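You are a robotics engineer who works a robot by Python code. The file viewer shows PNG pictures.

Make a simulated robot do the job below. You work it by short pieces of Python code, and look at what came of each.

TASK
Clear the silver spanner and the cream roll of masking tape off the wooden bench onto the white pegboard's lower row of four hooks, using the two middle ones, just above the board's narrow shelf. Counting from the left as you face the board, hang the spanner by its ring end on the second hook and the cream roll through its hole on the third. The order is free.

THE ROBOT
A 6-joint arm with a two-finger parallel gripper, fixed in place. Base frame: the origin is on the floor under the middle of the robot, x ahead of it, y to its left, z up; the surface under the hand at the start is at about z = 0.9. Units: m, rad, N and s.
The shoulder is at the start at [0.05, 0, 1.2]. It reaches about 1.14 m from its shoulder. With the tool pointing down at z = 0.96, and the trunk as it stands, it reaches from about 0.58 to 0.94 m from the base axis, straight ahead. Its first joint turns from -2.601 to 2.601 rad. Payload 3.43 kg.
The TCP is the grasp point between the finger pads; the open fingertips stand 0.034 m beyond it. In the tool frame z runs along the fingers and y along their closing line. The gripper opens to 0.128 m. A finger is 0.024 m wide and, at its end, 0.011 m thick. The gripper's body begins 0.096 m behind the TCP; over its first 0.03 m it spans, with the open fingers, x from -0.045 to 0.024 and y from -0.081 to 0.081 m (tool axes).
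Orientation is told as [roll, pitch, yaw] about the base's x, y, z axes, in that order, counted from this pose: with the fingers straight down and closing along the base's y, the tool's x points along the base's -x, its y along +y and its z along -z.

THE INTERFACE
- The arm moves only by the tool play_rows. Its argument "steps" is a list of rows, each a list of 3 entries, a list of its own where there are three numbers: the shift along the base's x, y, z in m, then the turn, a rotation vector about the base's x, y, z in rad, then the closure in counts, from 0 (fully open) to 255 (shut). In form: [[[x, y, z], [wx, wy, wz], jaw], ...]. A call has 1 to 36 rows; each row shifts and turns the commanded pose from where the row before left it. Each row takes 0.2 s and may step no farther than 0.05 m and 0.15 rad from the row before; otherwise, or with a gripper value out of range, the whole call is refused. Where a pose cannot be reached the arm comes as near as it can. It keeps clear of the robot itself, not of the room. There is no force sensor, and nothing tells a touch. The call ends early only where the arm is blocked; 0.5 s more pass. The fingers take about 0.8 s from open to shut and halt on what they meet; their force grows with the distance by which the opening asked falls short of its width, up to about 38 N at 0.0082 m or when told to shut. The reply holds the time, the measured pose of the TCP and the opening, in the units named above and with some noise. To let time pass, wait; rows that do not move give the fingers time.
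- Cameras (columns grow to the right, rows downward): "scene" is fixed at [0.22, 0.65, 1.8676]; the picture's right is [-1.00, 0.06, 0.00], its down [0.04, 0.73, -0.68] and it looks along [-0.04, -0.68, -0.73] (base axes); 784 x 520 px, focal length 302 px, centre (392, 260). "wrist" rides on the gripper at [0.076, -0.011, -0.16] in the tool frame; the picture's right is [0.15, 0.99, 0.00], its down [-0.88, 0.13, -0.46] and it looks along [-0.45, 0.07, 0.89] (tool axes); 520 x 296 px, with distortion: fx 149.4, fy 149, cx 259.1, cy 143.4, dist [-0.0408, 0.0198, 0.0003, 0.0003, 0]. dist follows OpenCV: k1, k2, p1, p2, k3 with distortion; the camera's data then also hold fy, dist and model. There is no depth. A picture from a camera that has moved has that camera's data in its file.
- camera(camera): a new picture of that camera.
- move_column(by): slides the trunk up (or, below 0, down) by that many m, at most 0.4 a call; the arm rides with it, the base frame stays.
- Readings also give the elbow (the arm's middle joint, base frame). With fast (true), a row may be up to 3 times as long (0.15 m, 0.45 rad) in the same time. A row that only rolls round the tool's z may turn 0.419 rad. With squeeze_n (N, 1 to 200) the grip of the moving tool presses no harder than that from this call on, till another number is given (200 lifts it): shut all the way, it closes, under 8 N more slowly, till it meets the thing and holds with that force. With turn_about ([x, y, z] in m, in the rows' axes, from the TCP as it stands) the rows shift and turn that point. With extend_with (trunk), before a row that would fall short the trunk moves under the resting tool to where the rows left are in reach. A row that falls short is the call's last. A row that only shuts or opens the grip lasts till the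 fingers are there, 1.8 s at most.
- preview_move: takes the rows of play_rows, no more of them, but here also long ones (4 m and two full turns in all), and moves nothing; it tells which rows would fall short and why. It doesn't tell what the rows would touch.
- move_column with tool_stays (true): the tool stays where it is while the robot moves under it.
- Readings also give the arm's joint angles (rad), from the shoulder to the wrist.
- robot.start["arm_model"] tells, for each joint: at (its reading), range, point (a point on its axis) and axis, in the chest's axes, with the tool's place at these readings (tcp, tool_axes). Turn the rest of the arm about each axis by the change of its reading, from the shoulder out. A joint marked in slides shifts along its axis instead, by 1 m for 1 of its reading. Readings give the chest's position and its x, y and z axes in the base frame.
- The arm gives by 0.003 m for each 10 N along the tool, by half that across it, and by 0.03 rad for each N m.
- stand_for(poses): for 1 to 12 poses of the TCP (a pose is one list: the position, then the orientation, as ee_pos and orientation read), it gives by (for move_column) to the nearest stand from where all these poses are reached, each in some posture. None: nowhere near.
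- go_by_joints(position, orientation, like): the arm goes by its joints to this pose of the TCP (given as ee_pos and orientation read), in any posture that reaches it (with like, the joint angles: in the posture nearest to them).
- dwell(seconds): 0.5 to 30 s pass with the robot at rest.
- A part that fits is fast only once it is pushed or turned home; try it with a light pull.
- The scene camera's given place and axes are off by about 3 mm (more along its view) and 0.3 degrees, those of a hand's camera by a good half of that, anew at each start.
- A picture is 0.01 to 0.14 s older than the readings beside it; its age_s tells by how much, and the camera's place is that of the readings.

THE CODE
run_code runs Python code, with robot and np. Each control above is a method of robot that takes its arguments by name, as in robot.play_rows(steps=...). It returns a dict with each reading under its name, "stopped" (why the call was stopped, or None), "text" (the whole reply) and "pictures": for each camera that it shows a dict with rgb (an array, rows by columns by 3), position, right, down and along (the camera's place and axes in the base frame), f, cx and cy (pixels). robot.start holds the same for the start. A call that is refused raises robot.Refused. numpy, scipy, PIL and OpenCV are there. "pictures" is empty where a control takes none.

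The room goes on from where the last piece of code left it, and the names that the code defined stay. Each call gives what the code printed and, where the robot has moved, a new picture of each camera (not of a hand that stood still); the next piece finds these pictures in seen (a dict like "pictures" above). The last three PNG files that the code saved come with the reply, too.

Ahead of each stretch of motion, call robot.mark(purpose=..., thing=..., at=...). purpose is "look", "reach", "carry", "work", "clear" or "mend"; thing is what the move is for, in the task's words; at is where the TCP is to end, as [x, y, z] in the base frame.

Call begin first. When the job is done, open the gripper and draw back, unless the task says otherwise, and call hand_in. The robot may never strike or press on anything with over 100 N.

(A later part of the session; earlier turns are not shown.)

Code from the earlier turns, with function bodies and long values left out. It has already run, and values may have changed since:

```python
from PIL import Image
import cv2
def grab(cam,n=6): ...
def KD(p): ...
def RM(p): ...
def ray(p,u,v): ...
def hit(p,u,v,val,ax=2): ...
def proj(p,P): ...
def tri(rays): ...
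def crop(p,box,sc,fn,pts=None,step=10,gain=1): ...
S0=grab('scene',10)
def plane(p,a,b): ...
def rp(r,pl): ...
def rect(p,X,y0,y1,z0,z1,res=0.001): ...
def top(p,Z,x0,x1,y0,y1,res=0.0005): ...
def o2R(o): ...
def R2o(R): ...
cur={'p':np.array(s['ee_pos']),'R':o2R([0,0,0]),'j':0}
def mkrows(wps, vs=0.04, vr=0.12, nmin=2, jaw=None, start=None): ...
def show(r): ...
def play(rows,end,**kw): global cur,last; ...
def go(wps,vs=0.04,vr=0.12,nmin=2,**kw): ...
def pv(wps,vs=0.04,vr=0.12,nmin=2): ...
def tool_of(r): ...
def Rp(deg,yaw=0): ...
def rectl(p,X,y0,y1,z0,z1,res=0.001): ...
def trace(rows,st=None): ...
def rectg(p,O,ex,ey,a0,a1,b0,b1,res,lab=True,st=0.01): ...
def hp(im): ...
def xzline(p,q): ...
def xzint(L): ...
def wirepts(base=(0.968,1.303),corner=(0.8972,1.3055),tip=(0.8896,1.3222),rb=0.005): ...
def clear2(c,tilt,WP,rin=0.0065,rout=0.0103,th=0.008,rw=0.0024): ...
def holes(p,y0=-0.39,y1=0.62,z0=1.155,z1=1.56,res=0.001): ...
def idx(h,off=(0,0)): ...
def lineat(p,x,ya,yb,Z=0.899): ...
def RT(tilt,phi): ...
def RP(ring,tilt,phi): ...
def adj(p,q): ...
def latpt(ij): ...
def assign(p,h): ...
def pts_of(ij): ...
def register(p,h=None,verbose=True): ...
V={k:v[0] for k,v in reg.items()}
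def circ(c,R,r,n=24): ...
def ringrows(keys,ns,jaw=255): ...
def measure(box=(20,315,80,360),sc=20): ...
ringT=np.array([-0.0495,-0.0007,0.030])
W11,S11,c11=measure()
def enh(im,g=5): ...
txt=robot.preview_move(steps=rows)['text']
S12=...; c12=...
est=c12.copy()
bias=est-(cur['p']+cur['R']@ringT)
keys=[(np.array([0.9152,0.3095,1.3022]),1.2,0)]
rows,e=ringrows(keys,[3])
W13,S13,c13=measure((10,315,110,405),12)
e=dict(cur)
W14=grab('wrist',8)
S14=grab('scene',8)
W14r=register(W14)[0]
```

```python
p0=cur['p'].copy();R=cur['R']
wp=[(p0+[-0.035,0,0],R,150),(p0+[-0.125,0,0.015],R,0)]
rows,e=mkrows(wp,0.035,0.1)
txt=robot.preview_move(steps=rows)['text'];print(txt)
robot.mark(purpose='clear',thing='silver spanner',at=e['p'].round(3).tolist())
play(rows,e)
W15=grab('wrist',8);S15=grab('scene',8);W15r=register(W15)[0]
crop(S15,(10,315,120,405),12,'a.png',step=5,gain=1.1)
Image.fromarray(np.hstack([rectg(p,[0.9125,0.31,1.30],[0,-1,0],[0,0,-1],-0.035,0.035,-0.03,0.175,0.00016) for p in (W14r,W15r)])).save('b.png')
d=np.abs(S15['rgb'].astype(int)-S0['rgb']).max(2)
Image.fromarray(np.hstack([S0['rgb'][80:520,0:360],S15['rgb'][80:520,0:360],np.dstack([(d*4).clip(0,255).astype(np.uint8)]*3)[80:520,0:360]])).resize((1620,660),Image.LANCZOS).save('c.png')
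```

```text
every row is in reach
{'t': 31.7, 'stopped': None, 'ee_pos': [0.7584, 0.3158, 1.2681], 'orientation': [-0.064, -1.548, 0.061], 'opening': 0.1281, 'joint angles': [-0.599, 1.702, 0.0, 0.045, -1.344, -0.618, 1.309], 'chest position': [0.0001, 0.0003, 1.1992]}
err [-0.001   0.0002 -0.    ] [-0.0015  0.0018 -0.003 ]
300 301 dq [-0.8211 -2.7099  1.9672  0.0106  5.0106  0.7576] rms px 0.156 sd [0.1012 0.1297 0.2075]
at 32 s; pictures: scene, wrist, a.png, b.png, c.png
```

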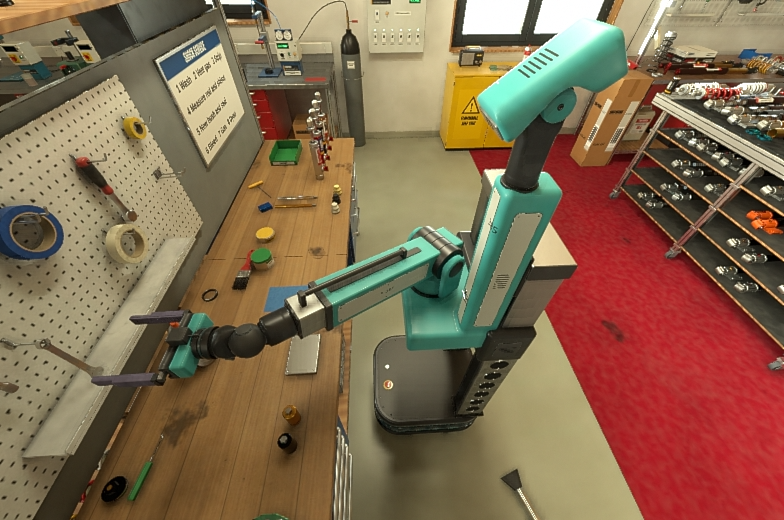

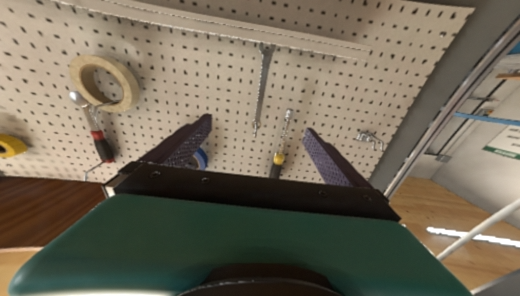

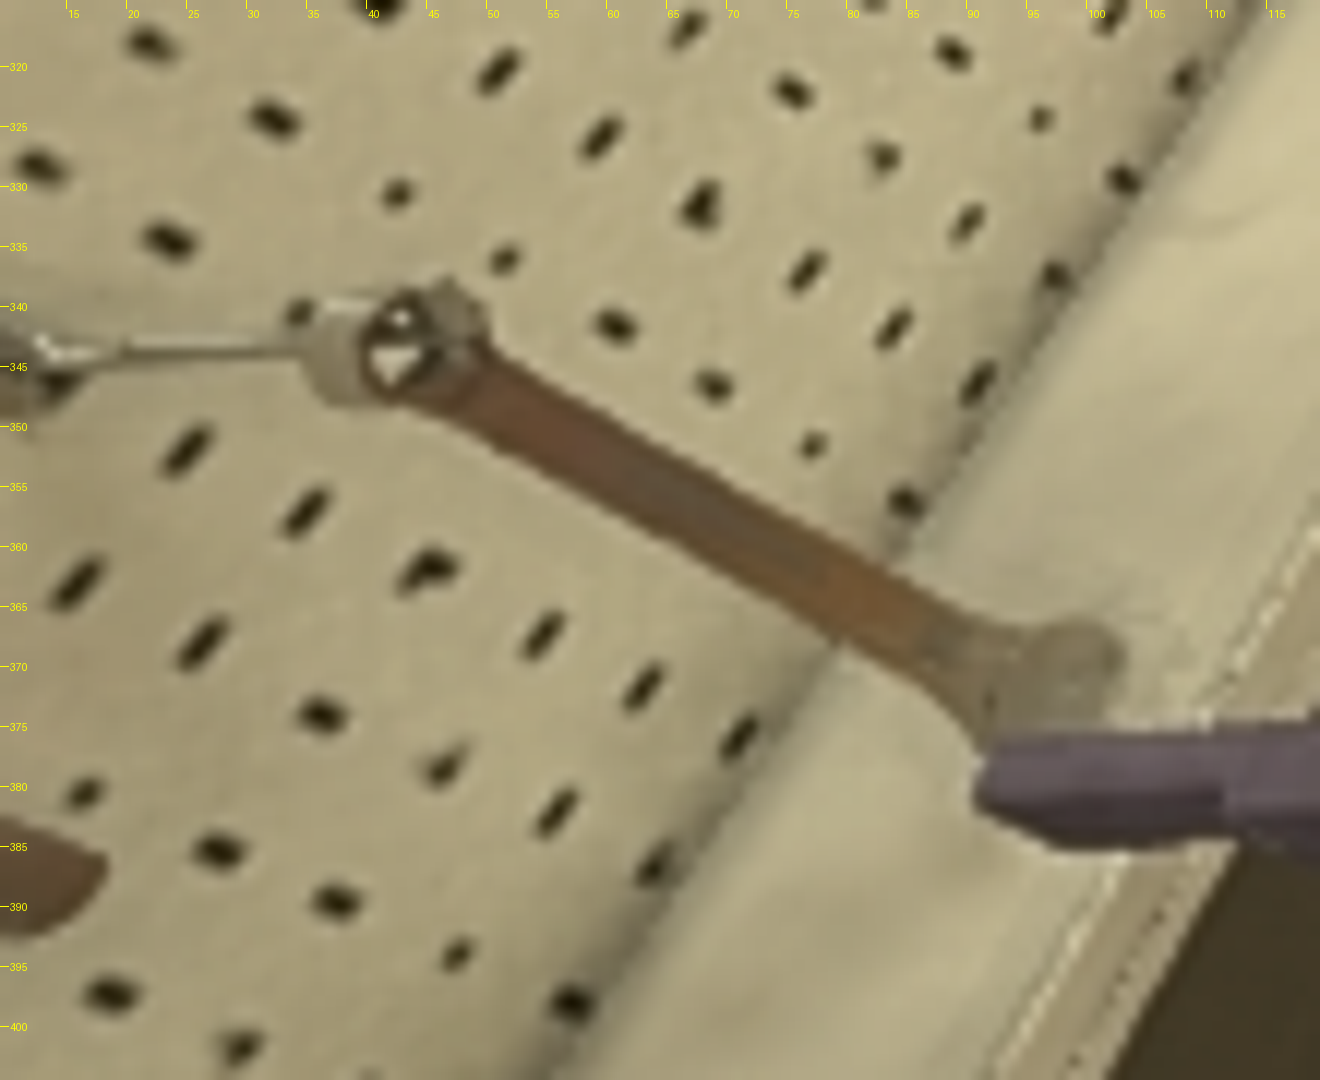

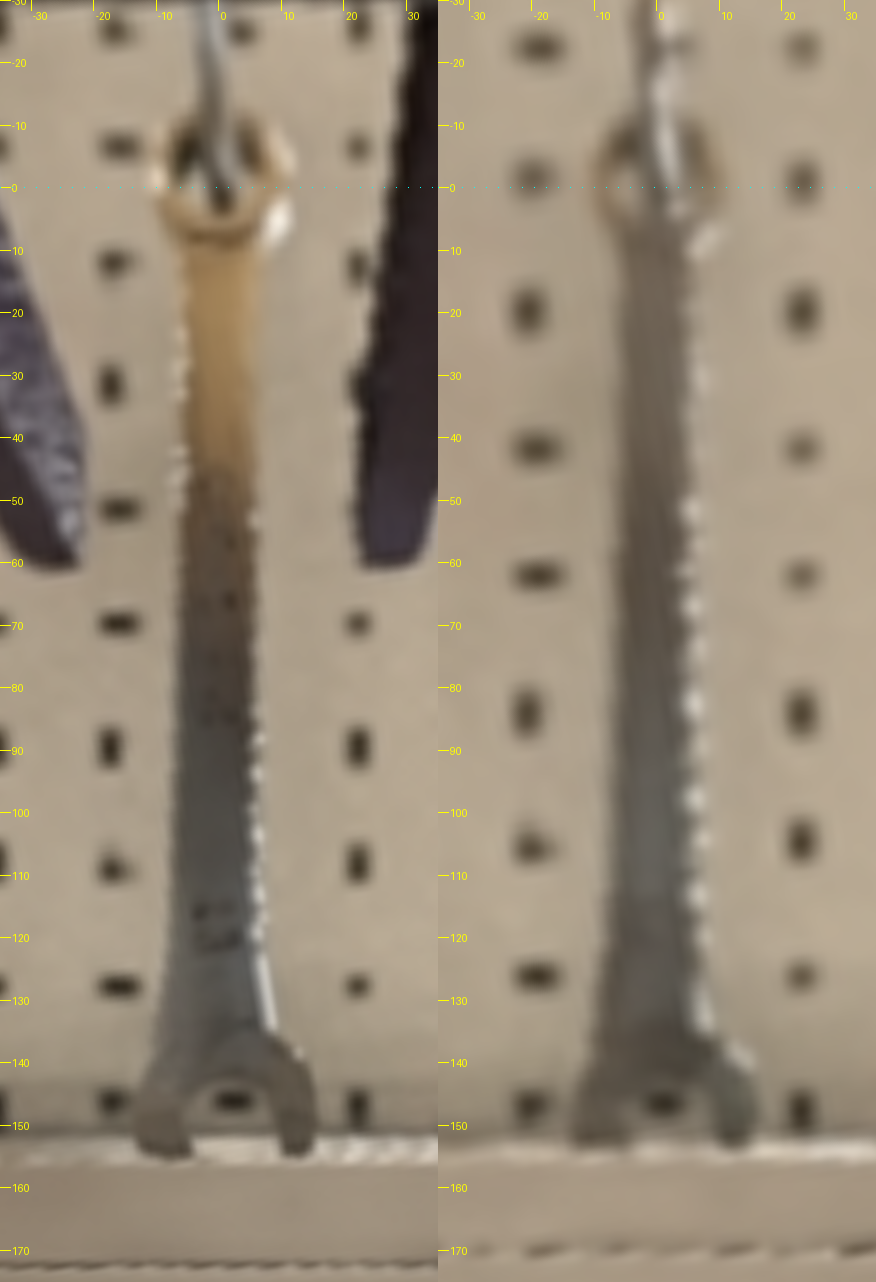

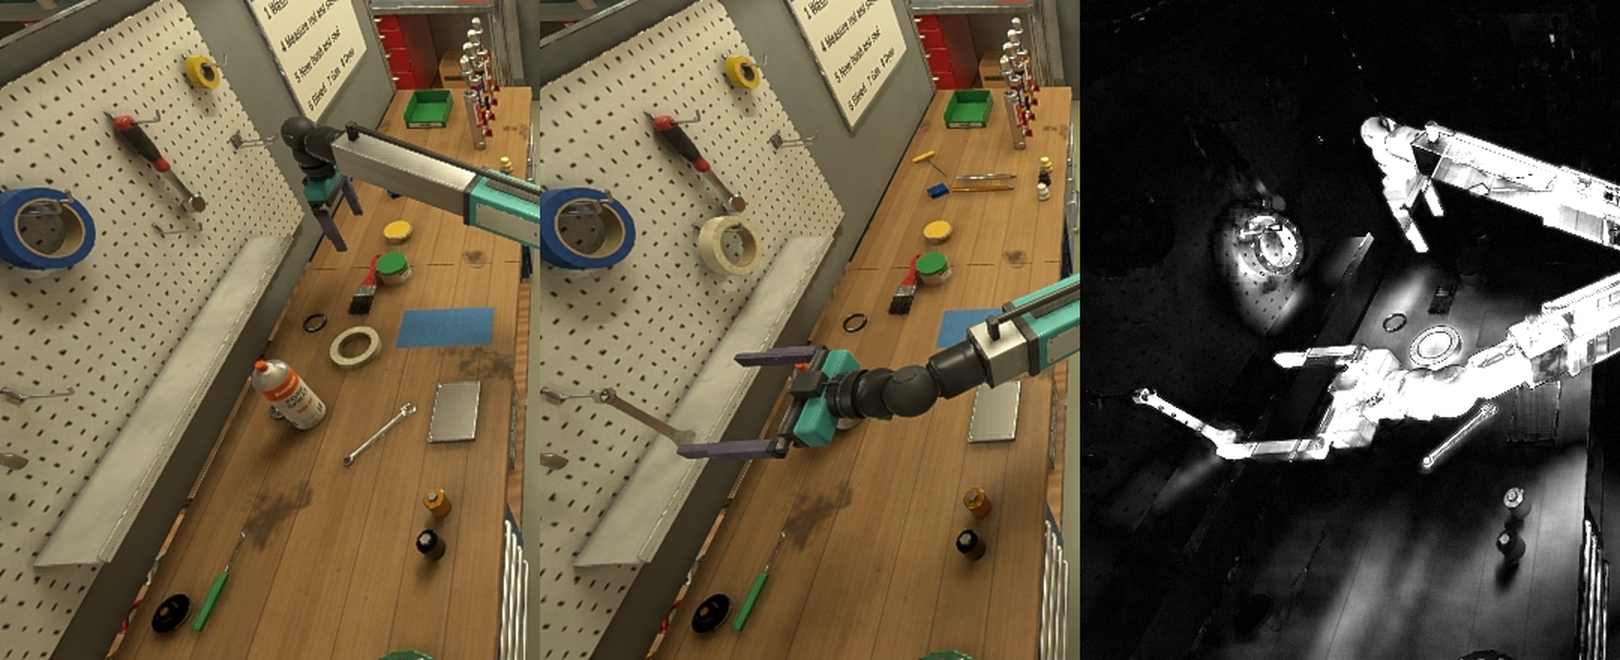

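```python
def SR(S): q=dict(V['S0']);q['rgb']=S['rgb'];return q
Image.fromarray(np.hstack([rectg(SR(S),[0.9125,0.31,1.30],[0,-1,0],[0,0,-1],-0.03,0.03,-0.03,0.175,0.00018) for S in (S12,S13,S14,S15)])).save('a.png')
def shift(A,B,box):
    f=lambda p:cv2.GaussianBlur(rectg(p,[0.9125,0.31,1.30],[0,-1,0],[0,0,-1],*box,0.0002,lab=False).astype(np.float32).mean(2),(0,0),2)
    M=np.eye(2,3,dtype=np.float32)
    cc,M=cv2.findTransformECC(f(A),f(B),M,cv2.MOTION_TRANSLATION);return round(cc,3),M[:,2]*0.2
print('head, held->free (mm right, down)',shift(W13,W14r,(-0.016,0.019,0.128,0.1435)))
print('head, free->later',shift(W14r,W15r,(-0.016,0.019,0.128,0.1435)))
crop(W14,(235,140,272,180),28,'b.png',step=5)
crop(W15,(55,45,150,125),12,'c.png')
```

```text
head, held->free (mm right, down) (0.973, array([-0.3154,  0.5267], dtype=float32))
head, free->later (0.94, array([-0.7984,  0.2938], dtype=float32))
at 32 s; pictures: a.png, b.png, c.png
```

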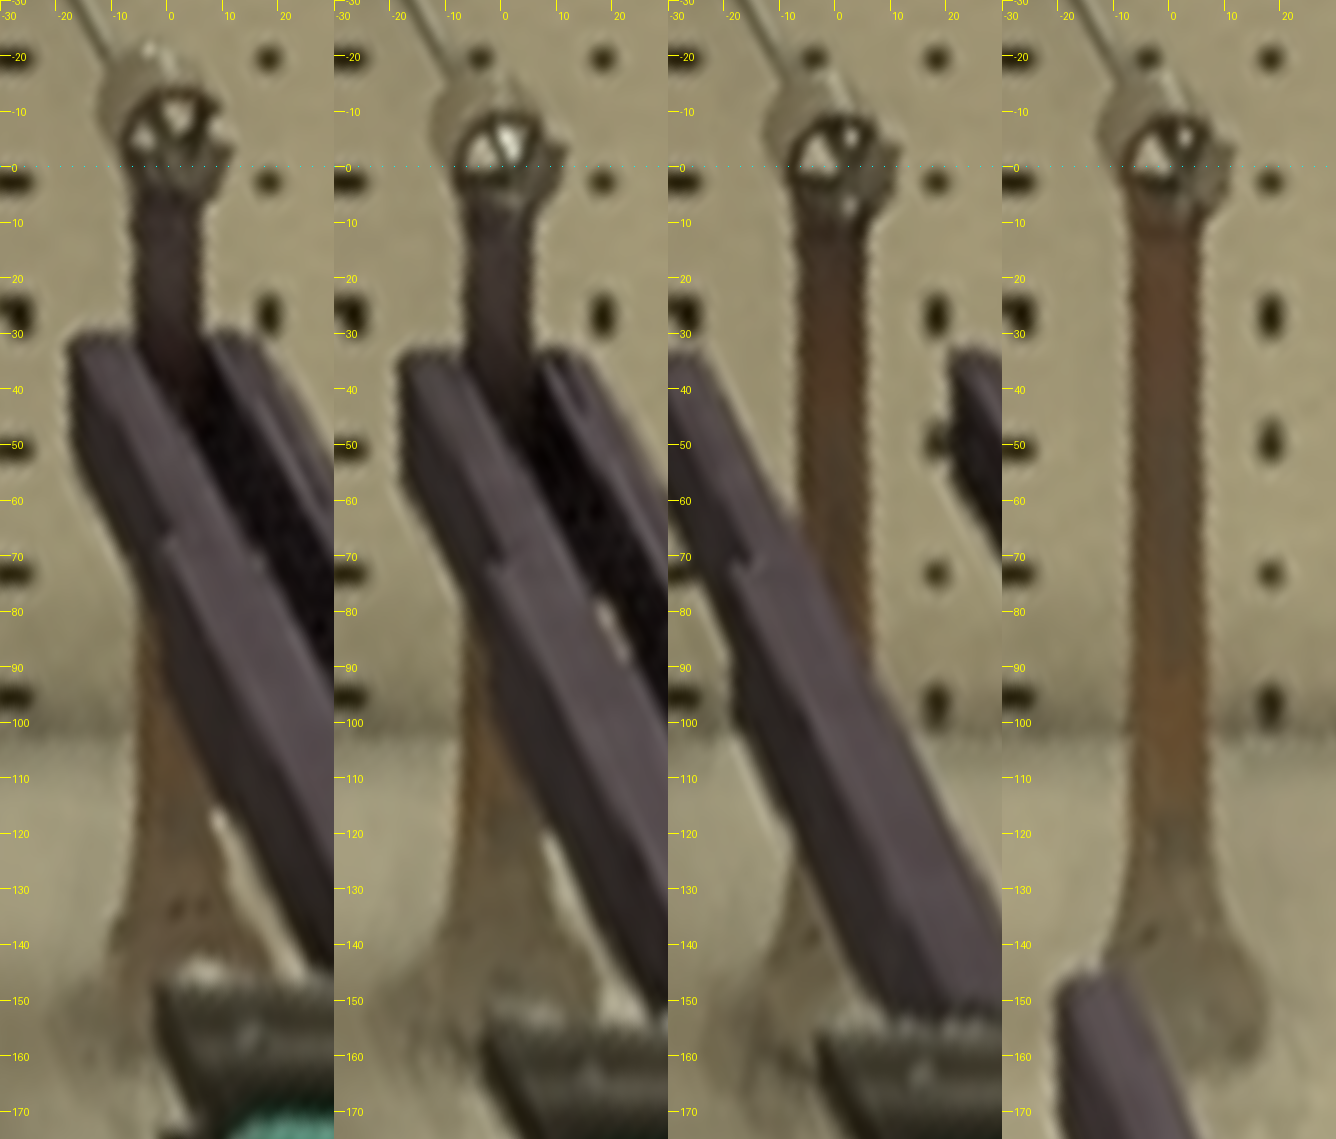

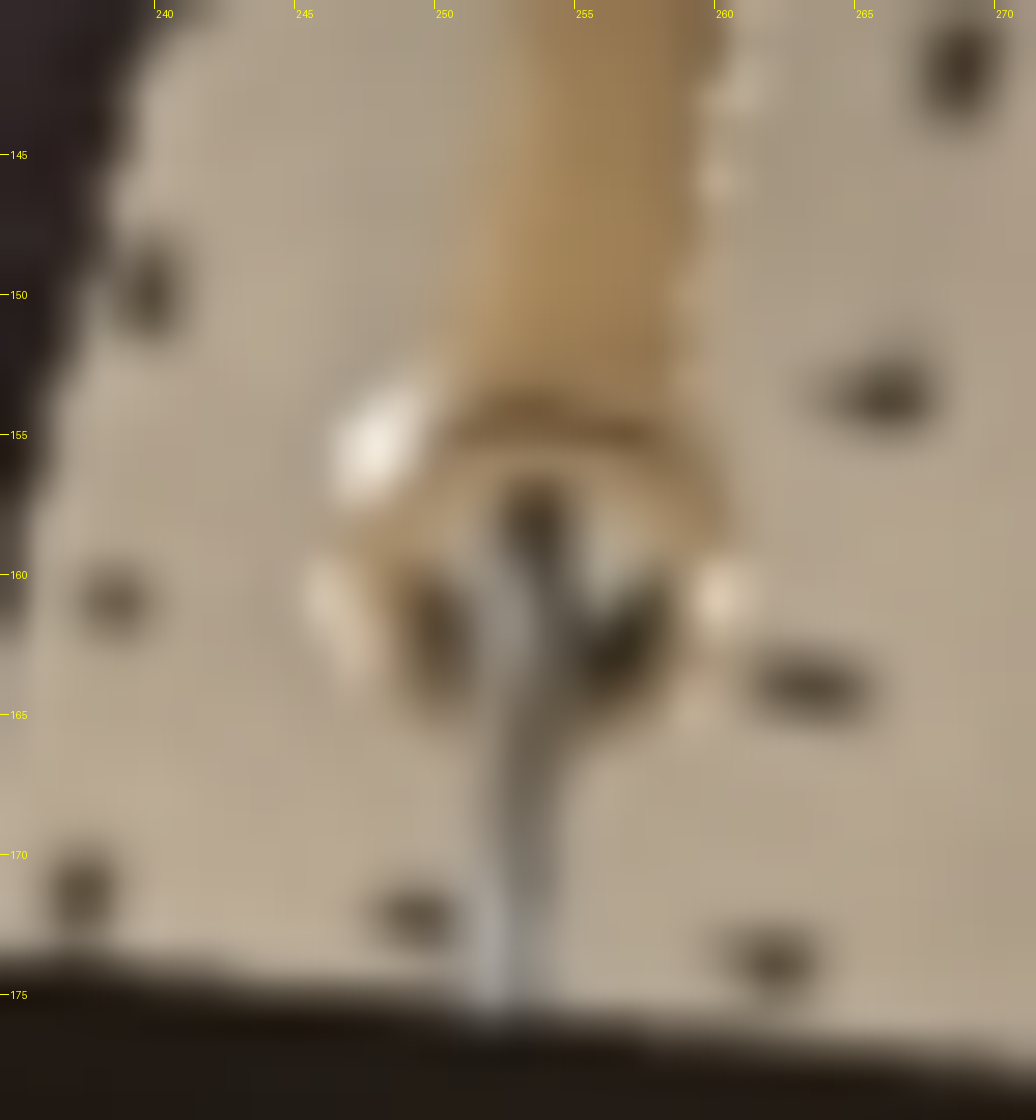

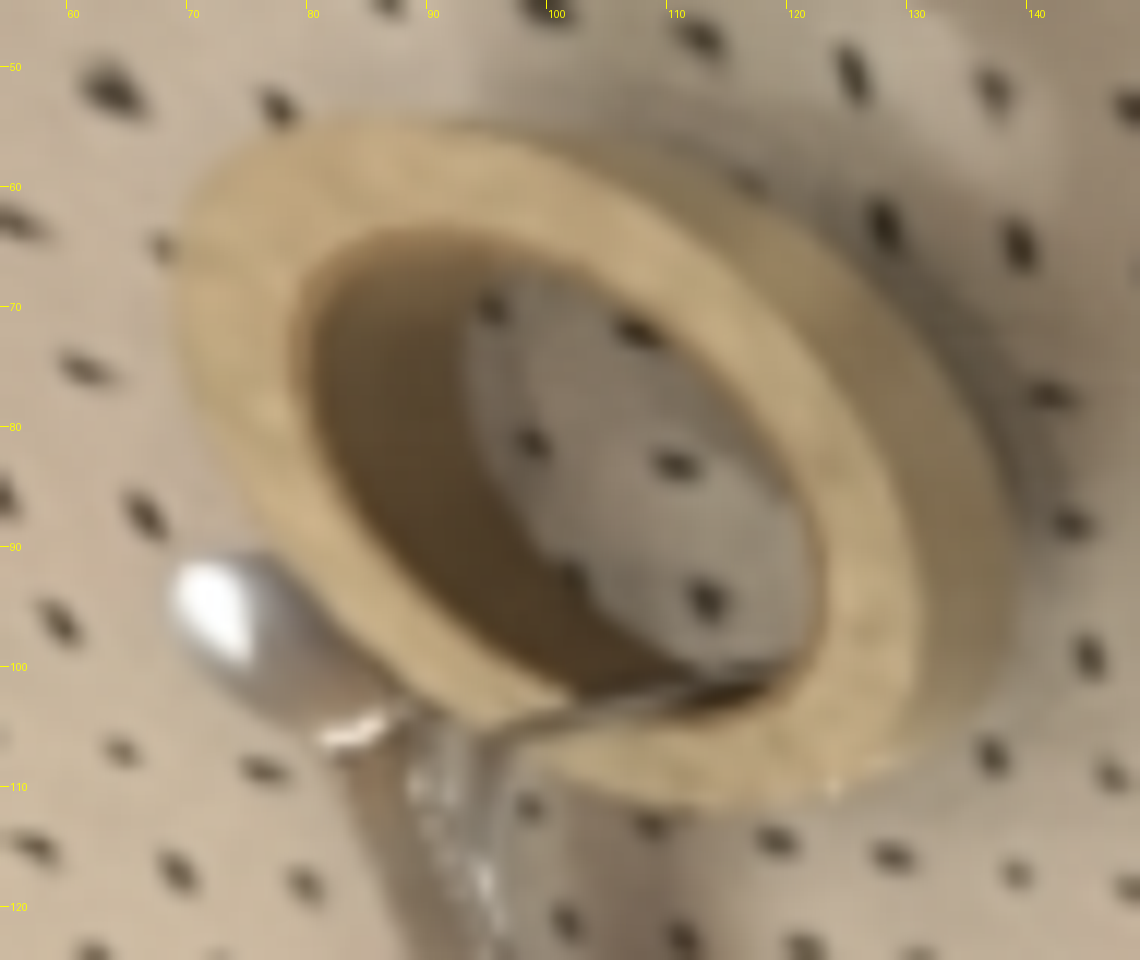

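Request:
hand_in()

```text
Handed in.
```

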